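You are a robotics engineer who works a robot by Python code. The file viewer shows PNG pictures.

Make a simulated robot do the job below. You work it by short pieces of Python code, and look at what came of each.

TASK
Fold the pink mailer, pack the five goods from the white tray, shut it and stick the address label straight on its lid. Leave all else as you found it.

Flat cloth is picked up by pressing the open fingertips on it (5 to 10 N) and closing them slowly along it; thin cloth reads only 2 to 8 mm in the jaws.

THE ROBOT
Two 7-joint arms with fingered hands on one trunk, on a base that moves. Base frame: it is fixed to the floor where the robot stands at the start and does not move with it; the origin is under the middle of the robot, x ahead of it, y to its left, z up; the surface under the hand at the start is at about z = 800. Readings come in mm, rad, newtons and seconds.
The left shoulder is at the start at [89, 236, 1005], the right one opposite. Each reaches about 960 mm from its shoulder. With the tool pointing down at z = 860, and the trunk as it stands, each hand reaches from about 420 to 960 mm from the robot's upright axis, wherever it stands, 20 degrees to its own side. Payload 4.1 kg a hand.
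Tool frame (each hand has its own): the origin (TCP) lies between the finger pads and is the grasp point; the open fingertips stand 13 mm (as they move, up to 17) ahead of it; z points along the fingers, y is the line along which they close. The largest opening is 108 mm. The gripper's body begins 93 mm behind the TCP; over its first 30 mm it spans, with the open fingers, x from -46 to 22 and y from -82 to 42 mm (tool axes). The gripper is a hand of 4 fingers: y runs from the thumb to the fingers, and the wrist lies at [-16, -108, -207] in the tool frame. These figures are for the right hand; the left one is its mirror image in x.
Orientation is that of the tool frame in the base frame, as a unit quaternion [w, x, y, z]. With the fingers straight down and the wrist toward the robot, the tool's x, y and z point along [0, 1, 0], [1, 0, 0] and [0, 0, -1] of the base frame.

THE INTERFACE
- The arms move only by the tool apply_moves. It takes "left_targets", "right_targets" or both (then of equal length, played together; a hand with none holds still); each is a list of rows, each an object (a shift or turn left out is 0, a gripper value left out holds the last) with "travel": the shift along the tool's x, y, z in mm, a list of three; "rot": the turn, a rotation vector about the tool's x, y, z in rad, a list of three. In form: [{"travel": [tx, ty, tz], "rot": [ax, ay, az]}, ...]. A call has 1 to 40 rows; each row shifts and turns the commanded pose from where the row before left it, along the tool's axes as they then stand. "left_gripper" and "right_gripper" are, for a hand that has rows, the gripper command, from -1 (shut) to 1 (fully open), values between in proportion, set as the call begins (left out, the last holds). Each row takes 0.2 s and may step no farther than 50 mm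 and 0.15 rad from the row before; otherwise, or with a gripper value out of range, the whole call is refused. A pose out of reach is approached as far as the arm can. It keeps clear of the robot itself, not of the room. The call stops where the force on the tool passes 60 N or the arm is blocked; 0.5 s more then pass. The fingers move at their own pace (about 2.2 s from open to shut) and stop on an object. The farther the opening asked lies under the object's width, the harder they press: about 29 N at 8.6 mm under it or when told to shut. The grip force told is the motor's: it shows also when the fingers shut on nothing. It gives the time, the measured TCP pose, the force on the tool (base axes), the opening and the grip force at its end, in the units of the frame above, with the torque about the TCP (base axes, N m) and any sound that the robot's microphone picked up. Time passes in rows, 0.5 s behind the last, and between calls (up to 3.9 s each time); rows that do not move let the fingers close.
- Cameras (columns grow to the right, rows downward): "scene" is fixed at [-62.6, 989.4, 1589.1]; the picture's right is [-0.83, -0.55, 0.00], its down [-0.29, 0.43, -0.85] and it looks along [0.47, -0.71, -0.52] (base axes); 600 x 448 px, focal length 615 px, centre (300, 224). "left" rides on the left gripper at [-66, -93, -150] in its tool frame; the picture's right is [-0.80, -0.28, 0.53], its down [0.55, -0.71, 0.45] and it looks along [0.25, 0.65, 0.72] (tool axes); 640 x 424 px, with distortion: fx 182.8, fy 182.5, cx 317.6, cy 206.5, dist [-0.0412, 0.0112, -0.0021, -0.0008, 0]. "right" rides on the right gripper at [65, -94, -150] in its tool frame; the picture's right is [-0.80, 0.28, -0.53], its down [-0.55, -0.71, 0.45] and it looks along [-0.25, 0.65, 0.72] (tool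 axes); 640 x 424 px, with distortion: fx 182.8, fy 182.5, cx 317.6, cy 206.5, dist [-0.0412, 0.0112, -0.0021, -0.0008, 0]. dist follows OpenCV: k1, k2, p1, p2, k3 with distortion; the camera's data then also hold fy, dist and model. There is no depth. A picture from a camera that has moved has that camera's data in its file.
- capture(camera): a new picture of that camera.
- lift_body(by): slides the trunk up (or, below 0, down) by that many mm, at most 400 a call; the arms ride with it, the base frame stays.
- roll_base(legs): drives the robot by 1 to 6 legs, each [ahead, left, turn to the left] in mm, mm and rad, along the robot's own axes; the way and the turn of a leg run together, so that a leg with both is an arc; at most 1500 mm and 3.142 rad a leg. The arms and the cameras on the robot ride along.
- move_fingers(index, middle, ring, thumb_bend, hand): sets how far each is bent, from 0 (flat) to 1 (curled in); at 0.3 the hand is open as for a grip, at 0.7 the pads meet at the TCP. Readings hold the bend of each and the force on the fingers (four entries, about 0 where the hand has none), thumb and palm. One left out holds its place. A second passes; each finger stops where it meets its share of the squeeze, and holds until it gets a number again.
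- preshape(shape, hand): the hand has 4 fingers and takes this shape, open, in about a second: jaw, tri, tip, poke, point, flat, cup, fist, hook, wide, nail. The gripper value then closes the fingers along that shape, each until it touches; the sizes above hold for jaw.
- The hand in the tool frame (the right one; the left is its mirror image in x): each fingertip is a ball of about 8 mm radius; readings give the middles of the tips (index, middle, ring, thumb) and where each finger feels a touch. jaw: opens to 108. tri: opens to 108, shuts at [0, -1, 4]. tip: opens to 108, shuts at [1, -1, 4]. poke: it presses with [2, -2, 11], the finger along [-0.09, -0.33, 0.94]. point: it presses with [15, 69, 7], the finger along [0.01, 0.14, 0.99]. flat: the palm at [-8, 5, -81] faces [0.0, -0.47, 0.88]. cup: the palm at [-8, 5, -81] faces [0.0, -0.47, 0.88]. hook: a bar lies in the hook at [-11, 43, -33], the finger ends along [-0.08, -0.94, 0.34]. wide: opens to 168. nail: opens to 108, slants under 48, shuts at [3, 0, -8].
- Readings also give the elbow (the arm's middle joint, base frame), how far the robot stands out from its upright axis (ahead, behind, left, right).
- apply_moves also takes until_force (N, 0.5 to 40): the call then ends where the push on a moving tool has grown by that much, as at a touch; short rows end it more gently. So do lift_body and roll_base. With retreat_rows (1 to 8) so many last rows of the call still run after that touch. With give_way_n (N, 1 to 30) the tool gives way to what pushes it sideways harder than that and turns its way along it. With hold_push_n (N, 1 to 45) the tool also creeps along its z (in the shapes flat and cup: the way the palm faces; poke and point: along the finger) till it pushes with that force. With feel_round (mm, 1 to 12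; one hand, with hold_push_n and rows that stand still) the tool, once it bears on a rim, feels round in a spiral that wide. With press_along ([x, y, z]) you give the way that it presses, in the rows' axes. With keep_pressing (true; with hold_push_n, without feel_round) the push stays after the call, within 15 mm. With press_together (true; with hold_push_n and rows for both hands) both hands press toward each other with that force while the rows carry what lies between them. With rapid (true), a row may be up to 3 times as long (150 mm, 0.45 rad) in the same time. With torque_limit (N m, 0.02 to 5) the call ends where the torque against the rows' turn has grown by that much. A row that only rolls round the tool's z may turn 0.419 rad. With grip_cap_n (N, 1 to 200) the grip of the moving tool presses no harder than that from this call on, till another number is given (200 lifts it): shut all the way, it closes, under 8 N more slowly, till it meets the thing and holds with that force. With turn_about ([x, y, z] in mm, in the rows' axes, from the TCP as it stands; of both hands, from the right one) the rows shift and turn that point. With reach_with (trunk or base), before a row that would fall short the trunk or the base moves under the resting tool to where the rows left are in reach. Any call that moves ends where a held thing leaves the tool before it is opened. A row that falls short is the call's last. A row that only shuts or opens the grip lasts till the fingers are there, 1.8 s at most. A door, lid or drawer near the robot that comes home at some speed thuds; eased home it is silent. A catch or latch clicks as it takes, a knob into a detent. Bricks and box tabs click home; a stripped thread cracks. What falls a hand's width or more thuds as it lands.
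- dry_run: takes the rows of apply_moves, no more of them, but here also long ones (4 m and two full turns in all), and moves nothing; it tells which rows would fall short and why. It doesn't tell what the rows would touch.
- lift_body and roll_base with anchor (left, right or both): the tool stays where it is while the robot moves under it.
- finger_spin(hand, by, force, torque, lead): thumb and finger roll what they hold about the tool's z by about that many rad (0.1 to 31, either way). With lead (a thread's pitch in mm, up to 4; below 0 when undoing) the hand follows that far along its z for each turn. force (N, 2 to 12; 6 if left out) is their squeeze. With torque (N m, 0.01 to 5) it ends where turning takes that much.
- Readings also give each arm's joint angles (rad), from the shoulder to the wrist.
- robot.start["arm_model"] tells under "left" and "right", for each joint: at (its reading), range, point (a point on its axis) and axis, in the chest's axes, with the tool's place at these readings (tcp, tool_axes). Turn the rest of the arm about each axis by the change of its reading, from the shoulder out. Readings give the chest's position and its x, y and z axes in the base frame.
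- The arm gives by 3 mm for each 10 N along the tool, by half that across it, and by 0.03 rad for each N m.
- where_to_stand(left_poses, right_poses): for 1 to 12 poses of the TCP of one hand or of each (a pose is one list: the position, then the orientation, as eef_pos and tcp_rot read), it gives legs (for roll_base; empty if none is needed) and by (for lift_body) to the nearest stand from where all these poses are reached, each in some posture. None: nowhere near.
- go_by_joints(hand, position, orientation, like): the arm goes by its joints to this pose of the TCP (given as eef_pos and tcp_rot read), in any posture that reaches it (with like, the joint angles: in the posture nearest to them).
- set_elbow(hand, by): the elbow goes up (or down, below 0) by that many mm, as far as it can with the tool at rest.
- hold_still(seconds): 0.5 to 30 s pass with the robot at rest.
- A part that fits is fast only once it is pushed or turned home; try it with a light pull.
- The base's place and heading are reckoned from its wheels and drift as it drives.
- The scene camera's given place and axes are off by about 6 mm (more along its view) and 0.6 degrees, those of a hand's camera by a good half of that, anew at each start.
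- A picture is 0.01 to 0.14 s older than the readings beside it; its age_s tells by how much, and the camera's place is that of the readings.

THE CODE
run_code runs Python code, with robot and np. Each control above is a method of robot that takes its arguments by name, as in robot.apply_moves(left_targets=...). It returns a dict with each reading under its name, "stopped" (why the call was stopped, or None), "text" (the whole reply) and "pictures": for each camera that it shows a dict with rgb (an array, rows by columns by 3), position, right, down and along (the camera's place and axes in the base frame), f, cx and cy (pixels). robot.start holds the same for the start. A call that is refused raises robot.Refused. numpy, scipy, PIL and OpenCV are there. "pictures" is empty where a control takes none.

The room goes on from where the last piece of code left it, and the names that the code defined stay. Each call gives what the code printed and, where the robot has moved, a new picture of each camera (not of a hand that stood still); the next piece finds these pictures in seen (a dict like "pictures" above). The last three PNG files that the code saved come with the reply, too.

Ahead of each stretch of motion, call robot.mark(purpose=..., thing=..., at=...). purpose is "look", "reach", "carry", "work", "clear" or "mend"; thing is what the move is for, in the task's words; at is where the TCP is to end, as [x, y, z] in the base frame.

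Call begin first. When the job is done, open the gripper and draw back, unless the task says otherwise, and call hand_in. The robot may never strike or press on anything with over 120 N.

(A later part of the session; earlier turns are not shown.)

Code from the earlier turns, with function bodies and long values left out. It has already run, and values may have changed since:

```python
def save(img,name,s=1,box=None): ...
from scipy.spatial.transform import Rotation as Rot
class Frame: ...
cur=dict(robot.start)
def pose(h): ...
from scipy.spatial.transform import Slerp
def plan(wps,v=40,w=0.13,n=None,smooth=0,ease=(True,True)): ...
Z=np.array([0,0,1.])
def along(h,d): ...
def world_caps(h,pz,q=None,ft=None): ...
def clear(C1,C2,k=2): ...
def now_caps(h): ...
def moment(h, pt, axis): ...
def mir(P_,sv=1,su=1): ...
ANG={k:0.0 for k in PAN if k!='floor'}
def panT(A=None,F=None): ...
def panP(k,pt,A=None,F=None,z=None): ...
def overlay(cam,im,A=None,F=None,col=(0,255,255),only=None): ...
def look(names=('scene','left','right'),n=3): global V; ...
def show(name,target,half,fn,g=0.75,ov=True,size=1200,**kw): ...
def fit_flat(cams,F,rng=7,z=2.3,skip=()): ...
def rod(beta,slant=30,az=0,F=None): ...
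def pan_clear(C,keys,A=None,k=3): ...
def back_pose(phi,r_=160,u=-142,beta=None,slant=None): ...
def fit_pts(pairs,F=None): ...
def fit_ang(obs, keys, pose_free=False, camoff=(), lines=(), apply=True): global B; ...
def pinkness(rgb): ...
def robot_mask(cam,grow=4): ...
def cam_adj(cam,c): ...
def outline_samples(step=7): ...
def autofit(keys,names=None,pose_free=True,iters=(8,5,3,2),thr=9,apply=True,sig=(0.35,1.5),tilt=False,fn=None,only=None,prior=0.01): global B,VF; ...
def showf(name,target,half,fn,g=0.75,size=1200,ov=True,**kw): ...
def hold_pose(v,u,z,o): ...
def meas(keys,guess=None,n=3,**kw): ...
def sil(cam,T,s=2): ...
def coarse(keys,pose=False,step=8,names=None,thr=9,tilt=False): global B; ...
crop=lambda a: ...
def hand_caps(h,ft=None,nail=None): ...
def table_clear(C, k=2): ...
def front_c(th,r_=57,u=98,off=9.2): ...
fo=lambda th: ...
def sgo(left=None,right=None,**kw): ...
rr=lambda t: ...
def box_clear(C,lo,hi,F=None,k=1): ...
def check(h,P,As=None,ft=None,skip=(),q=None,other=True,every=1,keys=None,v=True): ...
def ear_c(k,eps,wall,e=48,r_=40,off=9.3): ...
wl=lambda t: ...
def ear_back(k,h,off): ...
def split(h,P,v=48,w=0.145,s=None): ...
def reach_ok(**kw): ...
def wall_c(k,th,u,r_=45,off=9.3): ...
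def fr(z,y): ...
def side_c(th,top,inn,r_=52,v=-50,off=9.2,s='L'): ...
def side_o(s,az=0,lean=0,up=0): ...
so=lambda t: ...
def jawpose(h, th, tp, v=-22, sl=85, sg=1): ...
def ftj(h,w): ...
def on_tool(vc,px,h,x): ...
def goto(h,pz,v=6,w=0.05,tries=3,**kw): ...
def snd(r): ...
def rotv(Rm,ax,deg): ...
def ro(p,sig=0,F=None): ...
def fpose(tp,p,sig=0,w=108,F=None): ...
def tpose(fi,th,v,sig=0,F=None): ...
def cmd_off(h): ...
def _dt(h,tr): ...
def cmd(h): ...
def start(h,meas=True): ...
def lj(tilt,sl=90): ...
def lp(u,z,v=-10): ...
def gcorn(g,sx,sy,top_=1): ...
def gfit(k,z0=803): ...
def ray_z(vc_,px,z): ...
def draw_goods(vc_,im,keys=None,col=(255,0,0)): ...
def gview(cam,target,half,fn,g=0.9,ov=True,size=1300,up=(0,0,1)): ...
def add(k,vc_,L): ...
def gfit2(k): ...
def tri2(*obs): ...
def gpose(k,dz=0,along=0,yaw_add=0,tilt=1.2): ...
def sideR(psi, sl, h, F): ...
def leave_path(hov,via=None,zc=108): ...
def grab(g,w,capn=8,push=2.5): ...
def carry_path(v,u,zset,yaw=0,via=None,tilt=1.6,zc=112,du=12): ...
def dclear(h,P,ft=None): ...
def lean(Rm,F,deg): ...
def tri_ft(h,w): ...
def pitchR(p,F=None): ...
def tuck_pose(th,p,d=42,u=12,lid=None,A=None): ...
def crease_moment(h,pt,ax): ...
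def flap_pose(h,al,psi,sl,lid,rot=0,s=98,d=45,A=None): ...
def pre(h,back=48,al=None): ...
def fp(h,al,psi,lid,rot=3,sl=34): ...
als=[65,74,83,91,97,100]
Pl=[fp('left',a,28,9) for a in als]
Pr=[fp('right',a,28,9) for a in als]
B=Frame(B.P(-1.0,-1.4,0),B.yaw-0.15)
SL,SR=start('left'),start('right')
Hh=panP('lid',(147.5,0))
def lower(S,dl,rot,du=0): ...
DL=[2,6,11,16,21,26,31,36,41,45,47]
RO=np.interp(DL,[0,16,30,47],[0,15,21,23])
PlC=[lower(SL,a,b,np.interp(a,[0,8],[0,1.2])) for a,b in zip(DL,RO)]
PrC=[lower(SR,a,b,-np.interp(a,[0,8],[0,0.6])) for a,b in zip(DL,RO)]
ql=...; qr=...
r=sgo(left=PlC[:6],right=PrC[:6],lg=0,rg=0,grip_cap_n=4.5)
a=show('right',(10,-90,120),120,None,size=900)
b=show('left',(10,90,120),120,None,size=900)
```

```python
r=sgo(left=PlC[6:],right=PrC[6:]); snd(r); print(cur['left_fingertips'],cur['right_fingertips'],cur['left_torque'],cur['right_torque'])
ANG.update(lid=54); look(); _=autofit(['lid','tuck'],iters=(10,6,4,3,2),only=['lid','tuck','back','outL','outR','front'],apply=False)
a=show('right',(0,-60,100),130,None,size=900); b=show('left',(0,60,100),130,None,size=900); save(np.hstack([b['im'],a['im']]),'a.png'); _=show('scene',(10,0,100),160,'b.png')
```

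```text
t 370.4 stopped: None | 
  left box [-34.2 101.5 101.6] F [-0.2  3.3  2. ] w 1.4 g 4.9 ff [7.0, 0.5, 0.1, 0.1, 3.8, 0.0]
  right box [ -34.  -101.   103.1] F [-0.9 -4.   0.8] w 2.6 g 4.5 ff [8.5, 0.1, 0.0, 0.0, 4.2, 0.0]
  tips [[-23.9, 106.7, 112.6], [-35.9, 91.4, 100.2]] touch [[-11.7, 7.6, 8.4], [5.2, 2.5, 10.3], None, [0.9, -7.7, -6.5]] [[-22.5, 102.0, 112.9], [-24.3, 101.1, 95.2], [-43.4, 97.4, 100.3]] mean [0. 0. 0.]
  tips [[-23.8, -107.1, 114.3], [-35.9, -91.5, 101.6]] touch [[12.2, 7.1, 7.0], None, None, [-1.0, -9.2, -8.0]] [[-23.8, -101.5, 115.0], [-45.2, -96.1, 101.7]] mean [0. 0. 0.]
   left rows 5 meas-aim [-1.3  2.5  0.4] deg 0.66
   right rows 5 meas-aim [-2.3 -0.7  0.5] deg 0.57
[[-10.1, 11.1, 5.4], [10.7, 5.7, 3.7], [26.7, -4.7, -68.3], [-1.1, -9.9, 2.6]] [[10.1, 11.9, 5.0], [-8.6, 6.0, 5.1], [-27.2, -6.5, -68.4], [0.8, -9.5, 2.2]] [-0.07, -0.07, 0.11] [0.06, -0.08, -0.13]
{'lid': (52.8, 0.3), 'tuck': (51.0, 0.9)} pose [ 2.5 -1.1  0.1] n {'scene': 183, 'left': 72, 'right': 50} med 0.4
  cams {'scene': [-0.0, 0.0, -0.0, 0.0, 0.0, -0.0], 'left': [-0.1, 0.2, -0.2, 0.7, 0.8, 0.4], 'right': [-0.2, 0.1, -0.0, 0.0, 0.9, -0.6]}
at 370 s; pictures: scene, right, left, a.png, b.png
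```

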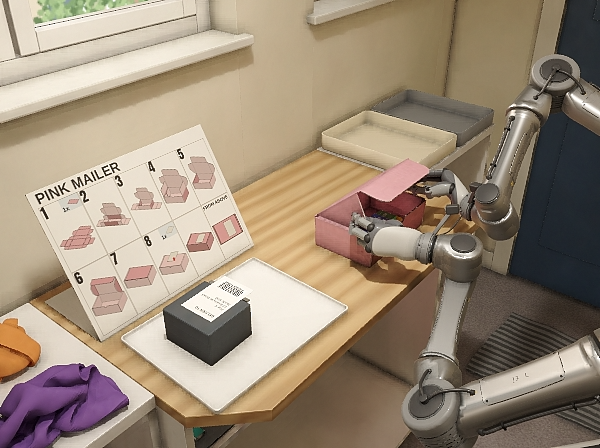

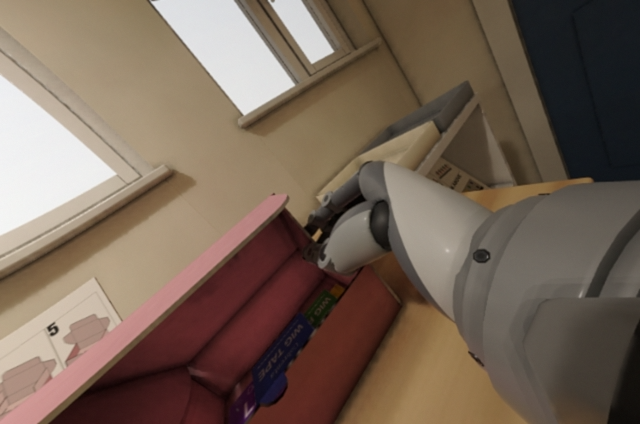

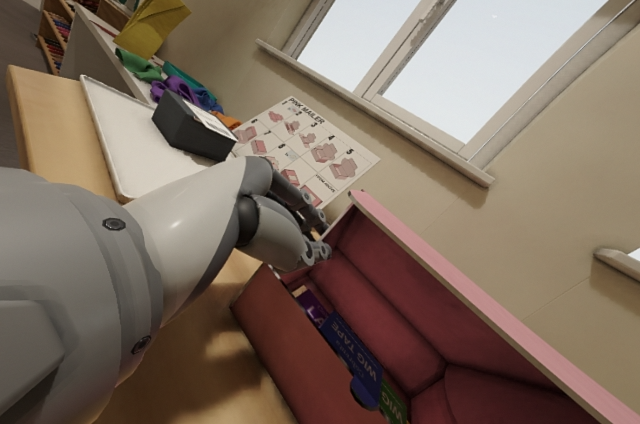

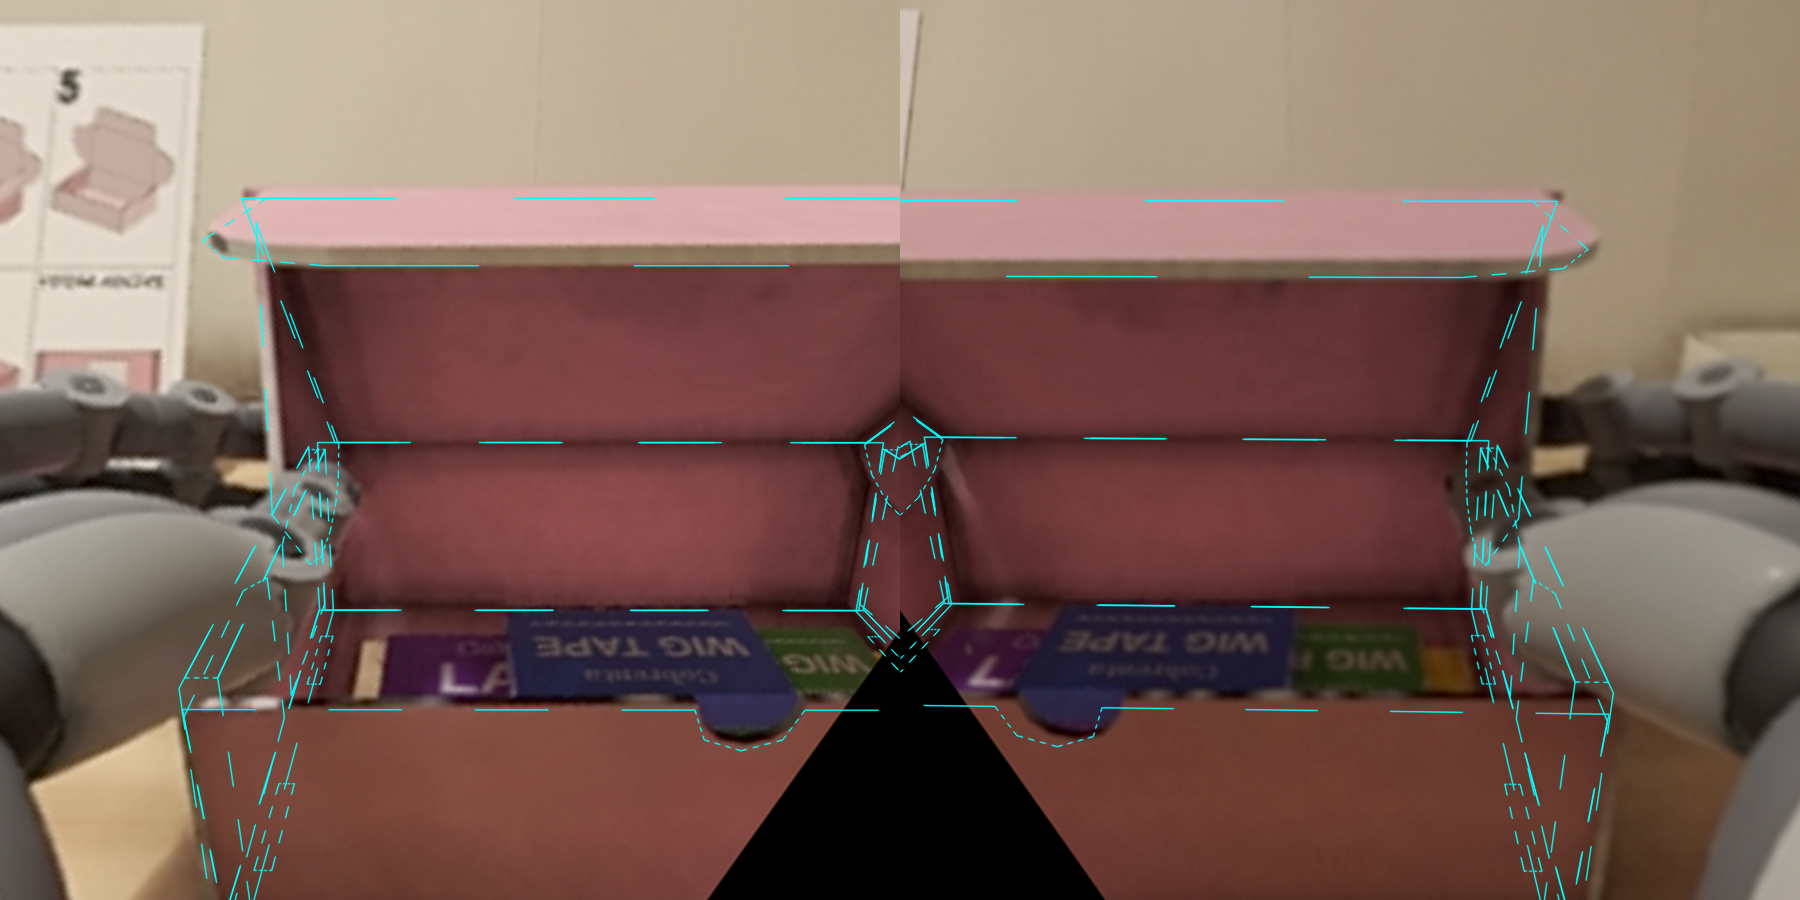

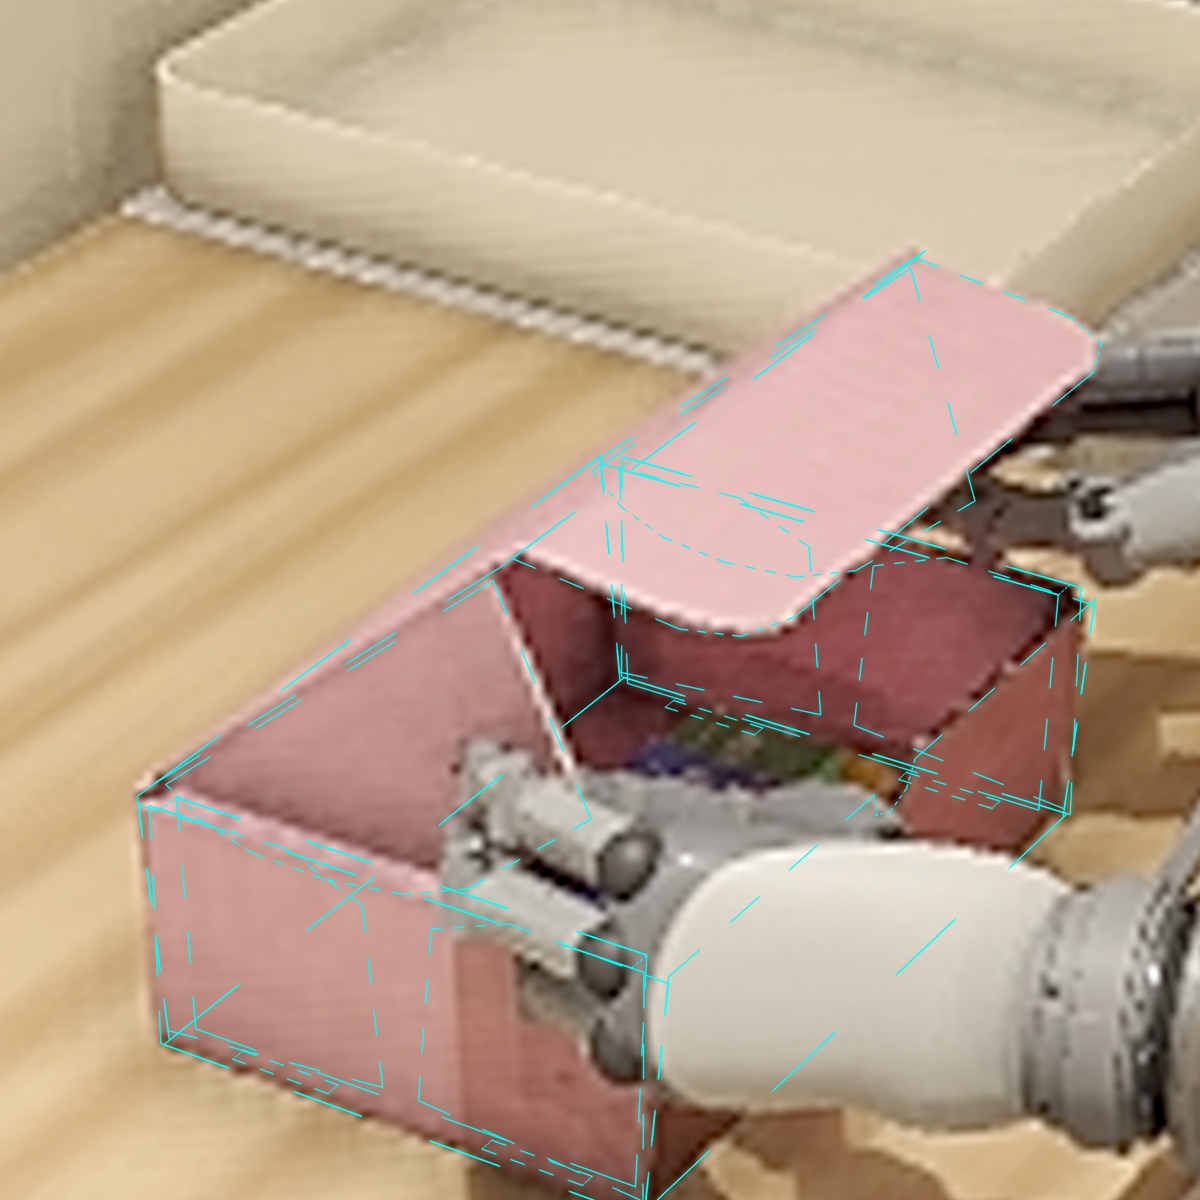

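```python
B=Frame(B.P(1.8,-0.8,0),B.yaw+0.3); ANG.update(lid=53,tuck=49,dustL=89,dustR=89)
WL=72; fL=tri_ft('left',WL); fR=tri_ft('right',34)
def thumb_pose(lid,th,d,p,r_,u=-32,off=0,ft=None):
    ft=fL if ft is None else ft; A=dict(ANG,lid=lid,tuck=th); X=panP('tuck',(292+d,u),A,z=-r_-off); Rm=pitchR(p); return (X-Rm@ft[3],Rm),A
hovT,_=thumb_pose(53,49,50,78,9.3,off=16); print(np.round(B.inv(hovT[0])),np.round(B.inv(hovT[0]+hovT[1]@fL[3])))
p,Rm=pose('left'); mid=Slerp([0,1],Rot.from_matrix([Rm,hovT[1]]))
PlD=[(p+B.R@np.array([0,2,0.5]),Rm),(p+B.R@np.array([-4,4,3]),Rm)]
PlD+=plan([PlD[-1],(p+B.R@np.array([-50,8,10]),Rm),(B.P(-135,85,140),mid(0.2).as_matrix()),(B.P(-110,15,215),mid(0.7).as_matrix()),(hovT[0]+B.R@np.array([-8,3,10]),hovT[1]),hovT],v=36,w=0.135,smooth=22)
p2,R2=pose('right'); Rh=sideR(66,40,'right',B); holdR=(B.P(-60,-117,76+10.2)-Rh@fR[3],Rh); mr=Slerp([0,1],Rot.from_matrix([R2,Rh]))
def at_thumb(pt,R_): return (B.P(pt)-R_@fR[3],R_)
PrD=[(p2+B.R@np.array([0,-2,0.5]),R2),(p2+B.R@np.array([-4,-4,3]),R2)]
PrD+=plan([PrD[-1],at_thumb((-70,-86,110),mr(0.12).as_matrix()),at_thumb((-70,-112,106),mr(0.6).as_matrix()),(holdR[0]+Z*8,Rh)],v=16,w=0.11,smooth=8)
n=max(len(PlD),len(PrD)); PrD+=[PrD[-1]]*(n-len(PrD)); PlD+=[PlD[-1]]*(n-len(PlD))
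ql=np.array(cur['left_joint angles']); qr=np.array(cur['right_joint angles'])
for i in range(1,n):
    wl=min(WL,2+10*i); wr=min(34,2+10*i)
    qr,_=check('right',[PrD[i]],q=qr,ft=tri_ft('right',wr),other=None,v=(i<11))
    ql,w=check('left',[PlD[i]],q=ql,ft=tri_ft('left',wl),other=world_caps('right',PrD[i],qr,tri_ft('right',wr)))
print('tuck'); CR=world_caps('right',holdR,qr,fR)
for k_ in((53,49,50,78,9.3),(57,80,46,78,8),(61,101,43,78,7),(72,98,42,78,6.5)):
    pz,A=thumb_pose(*k_); print(np.round(B.inv(pz[0]+pz[1]@fL[3])),np.round(B.inv(panP('tuck',(358.5,0),A))),end=' '); ql,w=check('left',[pz],As=[A],q=ql,ft=fL,other=CR,skip=[('th3','tuck')])
    _=check('right',[holdR],As=[A],q=qr,ft=fR,other=None,skip=[('th3',a) for a in('topR','outR','inR','eFR')])
print(reach_ok(left=PlD,right=PrD))
```

```text
[-36. -36. 204.] [-79. -32. 192.]
0 e0 m0.23 [ 2.1 -2.6  1.8  0.6] [(-3, 'idx3', 'dustR'), (2, 'mid3', 'dustR'), (5, 'th3', 'dustR')] [(64, 'flange', 'table')] [(99,)]
0 e0 m0.50 [ 2.  -0.6 -1.4  2.5] [(-1, 'idx3', 'dustL'), (2, 'th3', 'dustL'), (4, 'mid3', 'dustL')] [(61, 'wrist2', 'table')] [(50, 'cam', 'wrist2')]
0 e0 m0.28 [ 2.1 -2.6  1.7  0.7] [(2, 'idx3', 'dustR'), (7, 'mid3', 'dustR'), (8, 'th3', 'dustR')] [(70, 'flange', 'table')] [(99,)]
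0 e0 m0.48 [ 2.  -0.6 -1.4  2.4] [(5, 'idx3', 'dustL'), (9, 'mid3', 'dustL'), (9, 'th3', 'dustL')] [(68, 'flange', 'table')] [(50, 'cam', 'wrist2')]
0 e0 m0.28 [ 2.1 -2.6  1.7  0.7] [(8, 'idx3', 'dustR'), (13, 'mid3', 'dustR'), (15, 'th3', 'dustR')] [(81, 'flange', 'table')] [(99,)]
0 e0 m0.40 [ 2.1 -0.7 -1.4  2.3] [(19, 'idx3', 'dustL'), (19, 'mid3', 'dustL'), (21, 'th3', 'front')] [(82, 'flange', 'table')] [(55, 'cam', 'wrist2')]
0 e0 m0.22 [ 2.2 -2.6  1.6  0.7] [(12, 'idx3', 'dustR'), (16, 'th3', 'dustR'), (17, 'mid3', 'dustR')] [(92, 'flange', 'table')] [(99,)]
0 e0 m0.29 [ 2.2 -0.6 -1.5  2. ] [(25, 'idx3', 'tuck'), (34, 'idx2', 'tuck'), (39, 'mid3', 'dustL')] [(102, 'ring2', 'table')] [(67, 'cam', 'wrist2')]
0 e0 m0.16 [ 2.2 -2.7  1.5  0.6] [(13, 'th3', 'dustR'), (15, 'idx3', 'dustR'), (21, 'mid3', 'dustR')] [(95, 'ring1', 'table')] [(99,)]
0 e0 m0.21 [ 2.3 -0.5 -1.6  1.8] [(15, 'idx3', 'tuck'), (28, 'idx2', 'tuck'), (32, 'mid3', 'tuck')] [(113, 'th3', 'table')] [(83, 'cam', 'wrist2')]
0 e0 m0.11 [ 2.2 -2.8  1.3  0.4] [(11, 'th3', 'dustR'), (18, 'idx3', 'dustR'), (23, 'th3', 'inR')] [(96, 'ring1', 'table')] [(99,)]
0 e0 m0.18 [ 2.3 -0.5 -1.7  1.7] [(8, 'idx3', 'tuck'), (18, 'mid3', 'tuck'), (23, 'idx2', 'tuck')] [(122, 'th3', 'table')] [(99, 'cam', 'wrist2')]
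0 e0 m0.09 [ 2.2 -2.8  1.2  0.2] [(11, 'th3', 'dustR'), (21, 'idx3', 'dustR'), (22, 'th3', 'inR')] [(97, 'ring1', 'table')] [(99,)]
0 e0 m0.19 [ 2.3 -0.4 -1.7  1.5] [(3, 'mid3', 'tuck'), (9, 'idx3', 'tuck'), (20, 'mid2', 'tuck')] [(131, 'th3', 'table')] [(119, 'cam', 'wrist2')]
0 e0 m0.15 [ 2.2 -2.7  1.1 -0.1] [(10, 'th3', 'dustR'), (19, 'th3', 'outR'), (19, 'th3', 'topR')] [(94, 'mid3', 'table')] [(99,)]
0 e0 m0.18 [ 2.3 -0.3 -1.8  1.3] [(8, 'mid3', 'tuck'), (20, 'idx3', 'tuck'), (23, 'mid2', 'tuck')] [(127, 'fore2', 'table')] [(137, 'cam', 'wrist2')]
0 e0 m0.24 [ 2.1 -2.6  0.9 -0.3] [(9, 'th3', 'dustR'), (16, 'th3', 'inR'), (16, 'th3', 'outR')] [(89, 'mid3', 'table')] [(99,)]
0 e0 m0.11 [ 2.2 -0.3 -1.9  1.1] [(21, 'mid3', 'tuck'), (31, 'idx3', 'tuck'), (36, 'mid2', 'tuck')] [(120, 'fore2', 'table')] [(146, 'cam', 'cam')]
0 e0 m0.37 [ 2.1 -2.5  0.8 -0.5] [(8, 'th3', 'dustR'), (12, 'th3', 'outR'), (12, 'th3', 'topR')] [(84, 'mid3', 'table')] [(99,)]
0 e0 m0.10 [ 2.1 -0.4 -1.9  0.8] [(33, 'mid3', 'tuck'), (42, 'idx3', 'tuck'), (50, 'mid2', 'tuck')] [(130, 'fore2', 'table')] [(147, 'cam', 'cam')]
0 e0 m0.03 [ 2.  -0.5 -1.9  0.5] [(43, 'mid3', 'tuck'), (50, 'idx3', 'tuck'), (51, 'th3', 'tuck')] [(138, 'fore2', 'table')] [(143, 'th2', 'cam')]
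0 e0 m0.03 [ 1.9 -0.4 -2.   0.5] [(44, 'th3', 'tuck'), (45, 'mid3', 'tuck'), (50, 'idx3', 'tuck')] [(134, 'fore2', 'table')] [(130, 'cam', 'cam')]
0 e0 m0.03 [ 1.8 -0.4 -2.   0.4] [(33, 'th3', 'tuck'), (42, 'mid3', 'lid'), (42, 'mid3', 'tuck')] [(132, 'fore2', 'table')] [(110, 'cam', 'cam')]
0 e0 m0.03 [ 1.7 -0.4 -1.9  0.3] [(27, 'th3', 'tuck'), (40, 'mid3', 'lid'), (40, 'mid3', 'tuck')] [(134, 'fore2', 'table')] [(91, 'cam', 'cam')]
0 e0 m0.06 [ 1.6 -0.3 -1.9  0.4] [(21, 'th3', 'tuck'), (40, 'idx3', 'lid'), (40, 'idx3', 'tuck')] [(128, 'fore2', 'table')] [(77, 'cam', 'cam')]
0 e0 m0.07 [ 1.5 -0.3 -1.9  0.4] [(16, 'th3', 'tuck'), (38, 'th2', 'tuck'), (40, 'idx3', 'lid')] [(126, 'fore2', 'table')] [(69, 'cam', 'cam')]
tuck
[-77. -32. 176.] [-92.  -0. 164.] 0 e0 m0.09 [ 1.6 -0.3 -1.9  0.4] [(22, 'th2', 'tuck'), (30, 'idx3', 'lid'), (30, 'mid3', 'lid')] [(118, 'fore2', 'table')] [(63, 'cam', 'cam')]
0 e0 m0.54 [ 2.  -2.3  0.8 -0.9] [(13, 'th3', 'dustR'), (14, 'th3', 'front'), (15, 'idx3', 'dustR')] [(71, 'mid3', 'table')] [(99,)]
[-73. -32. 140.] [-82.   0. 120.] 0 e0 m0.12 [ 1.6 -0.2 -1.9  0.5] [(13, 'idx3', 'lid'), (13, 'mid3', 'lid'), (18, 'ring2', 'lid')] [(102, 'fore2', 'table')] [(37, 'cam', 'cam')]
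0 e0 m0.54 [ 2.  -2.3  0.8 -0.9] [(7, 'th3', 'dustR'), (14, 'th3', 'front'), (15, 'idx3', 'dustR')] [(71, 'mid3', 'table')] [(99,)]
[-63. -32. 120.] [-65.  -0.  95.] 0 e0 m0.16 [ 1.6 -0.2 -1.8  0.5] [(7, 'ring2', 'lid'), (7, 'ring2', 'tuck'), (8, 'ring3', 'lid')] [(91, 'fore2', 'table')] [(28, 'cam', 'cam')]
0 e0 m0.54 [ 2.  -2.3  0.8 -0.9] [(3, 'th3', 'dustR'), (14, 'th3', 'front'), (15, 'idx3', 'dustR')] [(71, 'mid3', 'table')] [(99,)]
[-70. -32.  93.] [-69.  -0.  67.] 0 e0 m0.17 [ 1.6 -0.1 -1.8  0.6] [(-3, 'idx3', 'lid'), (-3, 'mid3', 'lid'), (7, 'ring2', 'lid')] [(81, 'fore2', 'table')] [(22, 'cam', 'cam')]
0 e0 m0.54 [ 2.  -2.3  0.8 -0.9] [(5, 'th3', 'dustR'), (6, 'th3', 'tuck'), (14, 'th3', 'front')] [(71, 'mid3', 'table')] [(99,)]
True
at 370 s; pictures: scene
```

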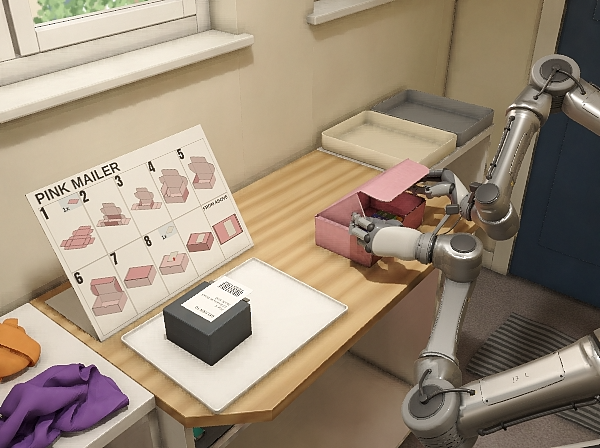

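```python
UT=-22
hovT,_=thumb_pose(53,49,50,78,9.3,u=UT,off=20)
p,Rm=pose('left'); mid=Slerp([0,1],Rot.from_matrix([Rm,hovT[1]]))
PlD=[(p+B.R@np.array([0,2,0.5]),Rm),(p+B.R@np.array([-3,4,2]),Rm)]
PlD+=plan([PlD[-1],(p+B.R@np.array([-50,10,10]),Rm),(B.P(-145,100,150),mid(0.2).as_matrix()),(B.P(-112,30,232),mid(0.7).as_matrix()),(hovT[0]+B.R@np.array([-8,3,12]),hovT[1]),hovT],v=36,w=0.135,smooth=22)
p2,R2=pose('right'); Rh=sideR(71,40,'right',B); holdR=(B.P(-61,-117,76+10.2)-Rh@fR[3],Rh); mr=Slerp([0,1],Rot.from_matrix([R2,Rh]))
PrD=[(p2+B.R@np.array([0,-2,0.5]),R2),(p2+B.R@np.array([-3,-4,2]),R2)]
PrD+=plan([PrD[-1],at_thumb((-72,-86,110),mr(0.12).as_matrix()),at_thumb((-72,-112,106),mr(0.6).as_matrix()),(holdR[0]+Z*8,Rh)],v=16,w=0.11,smooth=8)
n=max(len(PlD),len(PrD)); PrD+=[PrD[-1]]*(n-len(PrD)); PlD+=[PlD[-1]]*(n-len(PlD))
ql=np.array(cur['left_joint angles']); qr=np.array(cur['right_joint angles']); o=[]
for i in range(3,n):
    wl=min(WL,2+10*i); wr=min(34,2+10*i)
    qr,w1=check('right',[PrD[i]],q=qr,ft=tri_ft('right',wr),other=None,v=False)
    ql,w=check('left',[PlD[i]],q=ql,ft=tri_ft('left',wl),other=world_caps('right',PrD[i],qr,tri_ft('right',wr)),v=False); o.append((w,w1))
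print(o)
if min(a[0] for a in o)>=12 and min(a[1] for a in o)>=6:
    robot.mark(purpose='reach',thing='tuck of the pink mailer',at=[round(float(a)) for a in hovT[0]])
    r=sgo(left=PlD,right=PrD,lg=WL,rg=34,grip_cap_n=200); snd(r); print(cur['left_joint angles'],cur['left_elbow'],cur['right_joint angles'])
    look(); _=autofit(['lid','tuck','back'],iters=(12,8,5,3,2),apply=False)
    a=showf('right',(-20,-70,110),110,None,size=900); b=showf('left',(-20,-20,120),130,None,size=900); save(np.hstack([b['im'],a['im']]),'a.png'); _=show('scene',(10,0,100),160,'b.png')
```

```text
[(20, 8), (29, 11), (27, 14), (25, 13), (22, 13), (23, 12), (35, 10), (48, 9), (59, 9), (55, 9), (43, 9), (35, 9), (27, 9), (20, 9)]
t 374.9 stopped: None | 
  left box [-35.7 -26.  206.7] F [-0.3  0.4  0.6] w 74.0 g 0.0 ff [0.1, 0.5, 0.0, 0.0, 0.0, 0.1]
  right box [ -37.  -128.8   98.2] F [-0.3 -0.1 -0.4] w 34.1 g 0.0 ff [0.0, 0.0, 0.0, 0.0, 0.1, 0.1]
  tips [[9.1, -35.4, 211.7], [-77.9, -20.7, 195.1]] touch [None, [9.4, 70.0, -45.8], None, None] [[23.1, -16.7, 266.2]] mean [0. 0. 0.]
  tips [[-10.0, -128.9, 102.2], [-61.0, -119.8, 94.9]] touch None [] mean [0. 0. 0.]
   left rows 17 meas-aim [ 1.   0.3 -0.9] deg 0.23
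   right rows 17 meas-aim [ 0.8 -2.6  0.7] deg 0.07
[1.567, 0.531, -0.988, 1.803, 0.833, -1.714, 1.337] [225.8, 181.8, 1046.7] [2.121, 1.166, -2.164, 1.981, -2.515, 0.452, -0.374]
{'lid': (52.0, 1.8), 'tuck': (49.0, 100.0), 'back': (84.3, 1.2)} pose [0.3 1.3 0.2] n {'scene': 111, 'left': 130, 'right': 107} med 0.45
  cams {'scene': [-0.0, 0.0, -0.0, 0.0, 0.0, 0.0], 'left': [0.0, 0.0, -0.1, 0.3, -0.0, 0.4], 'right': [-0.1, 0.1, 0.0, -0.0, 0.4, 0.2]}
at 375 s; pictures: scene, right, left, a.png, b.png
```

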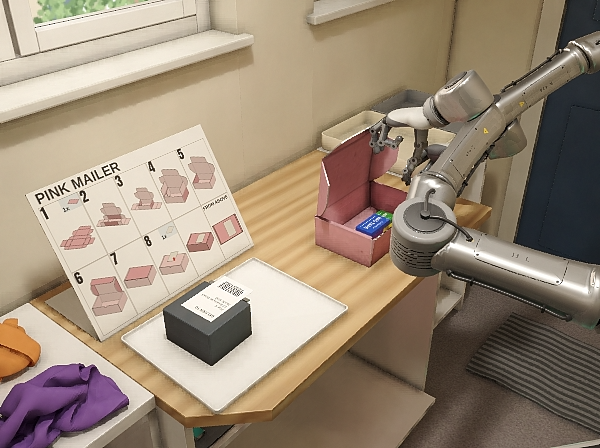

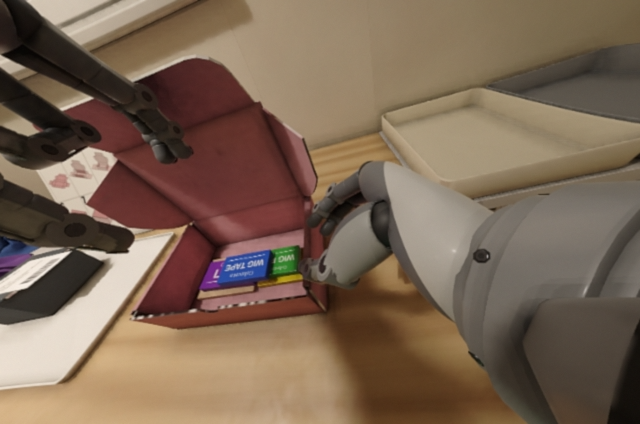

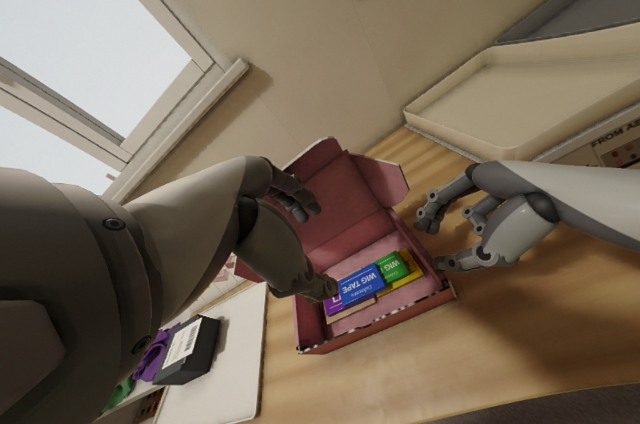

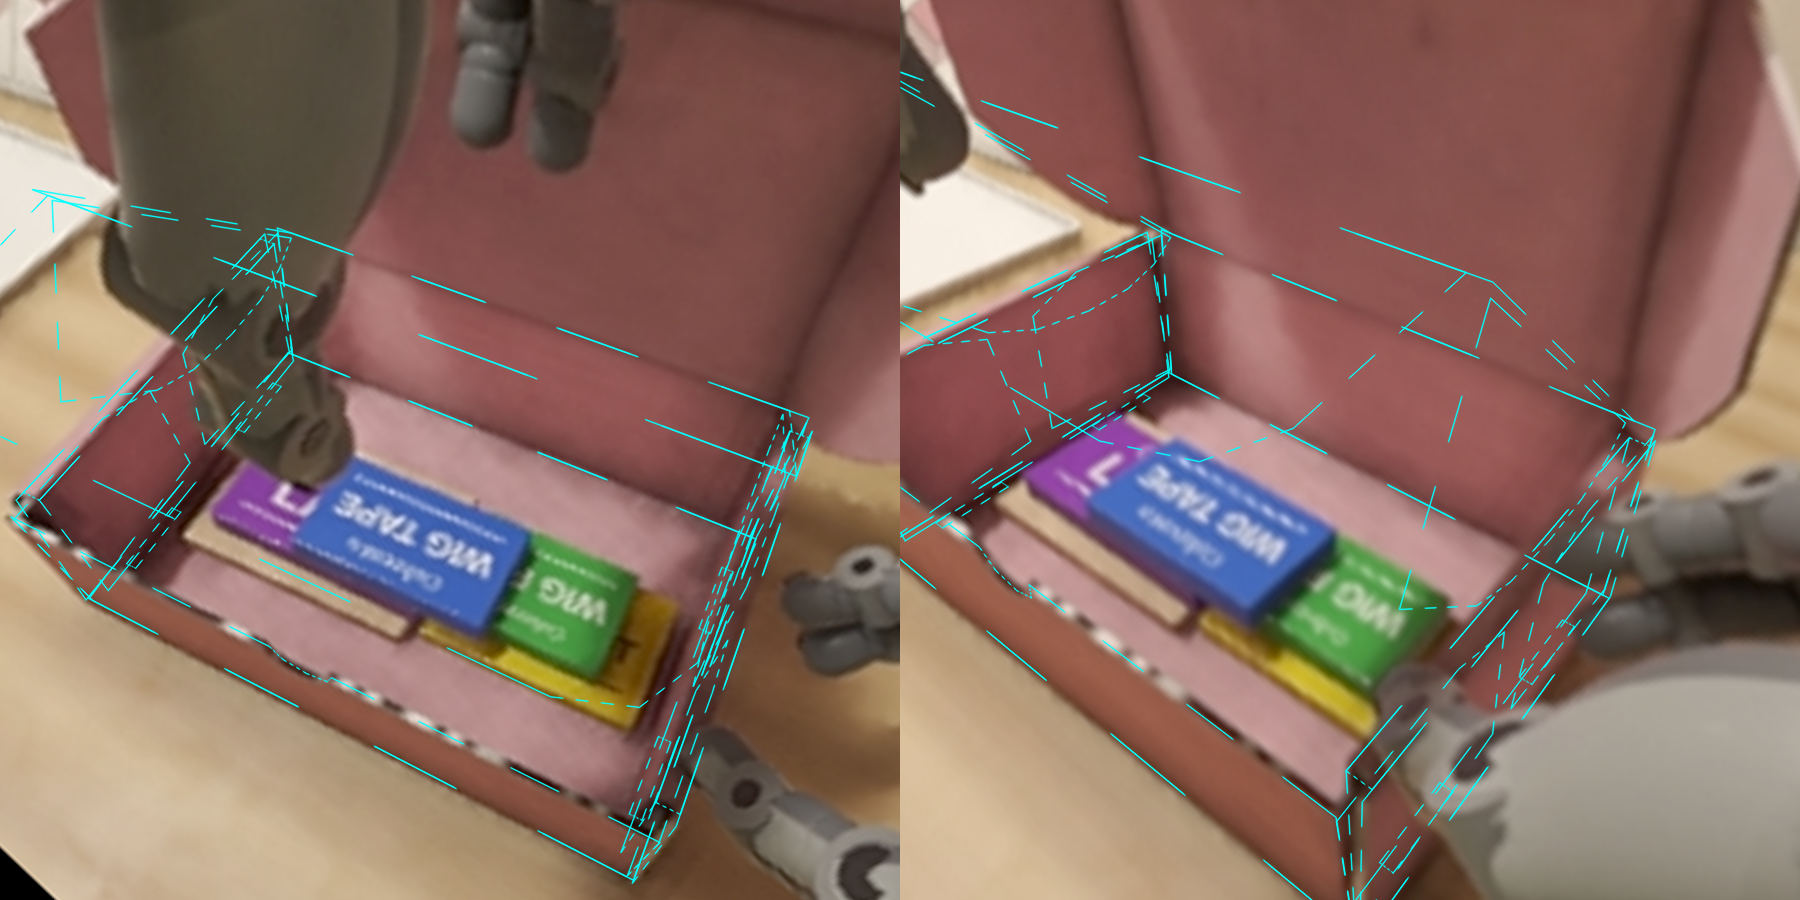

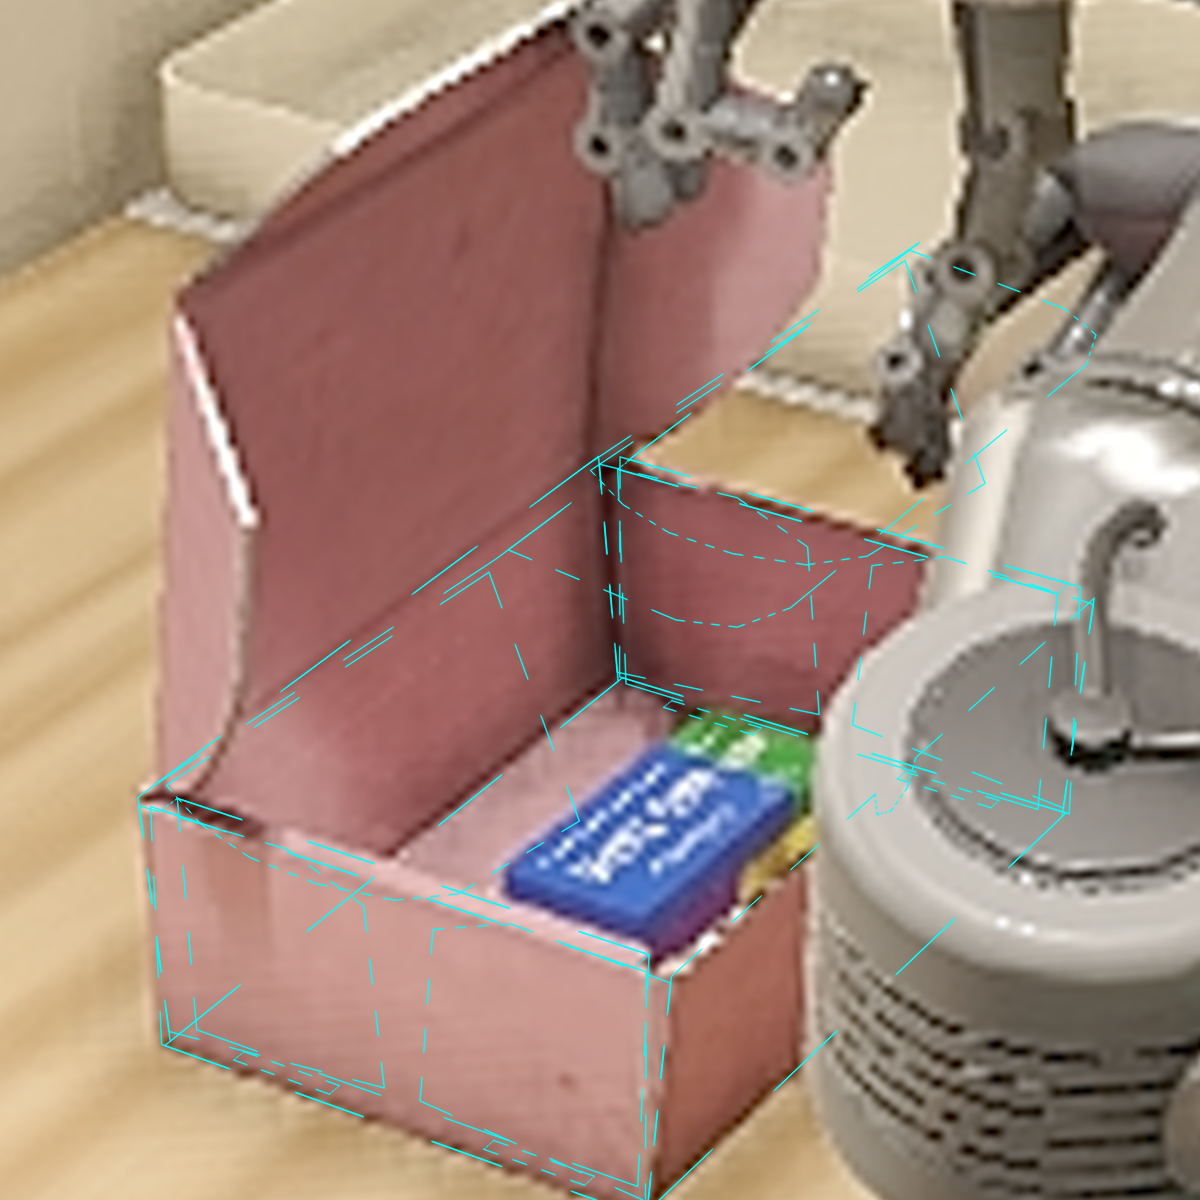

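```python
ANG.update(lid=12,tuck=48,dustL=50,dustR=50)
_=autofit(['lid','tuck','dustL','dustR'],iters=(14,10,6,4,3,2))
a=showf('right',(20,-40,150),170,None,size=900); b=showf('left',(20,-40,150),170,None,size=900); save(np.hstack([b['im'],a['im']]),'a.png'); _=showf('scene',(20,0,140),170,'b.png')
print(np.round(B.inv(panP('tuck',(358.5,0))),1))
```

```text
{'lid': (10.2, 0.3), 'tuck': (38.5, 0.6), 'dustL': (41.6, 2.0), 'dustR': (51.9, 0.5)} pose [0.2 2.7 0.6] n {'scene': 214, 'left': 187, 'right': 180} med 0.42
  cams {'scene': [-0.1, -0.0, -0.0, -0.0, 0.0, -0.0], 'left': [-0.0, -0.1, 0.1, 1.3, 0.2, 0.6], 'right': [-0.1, -0.1, -0.1, -0.4, 0.6, 0.2]}
[ 22.9   0.  266.7]
at 375 s; pictures: a.png, b.png
```

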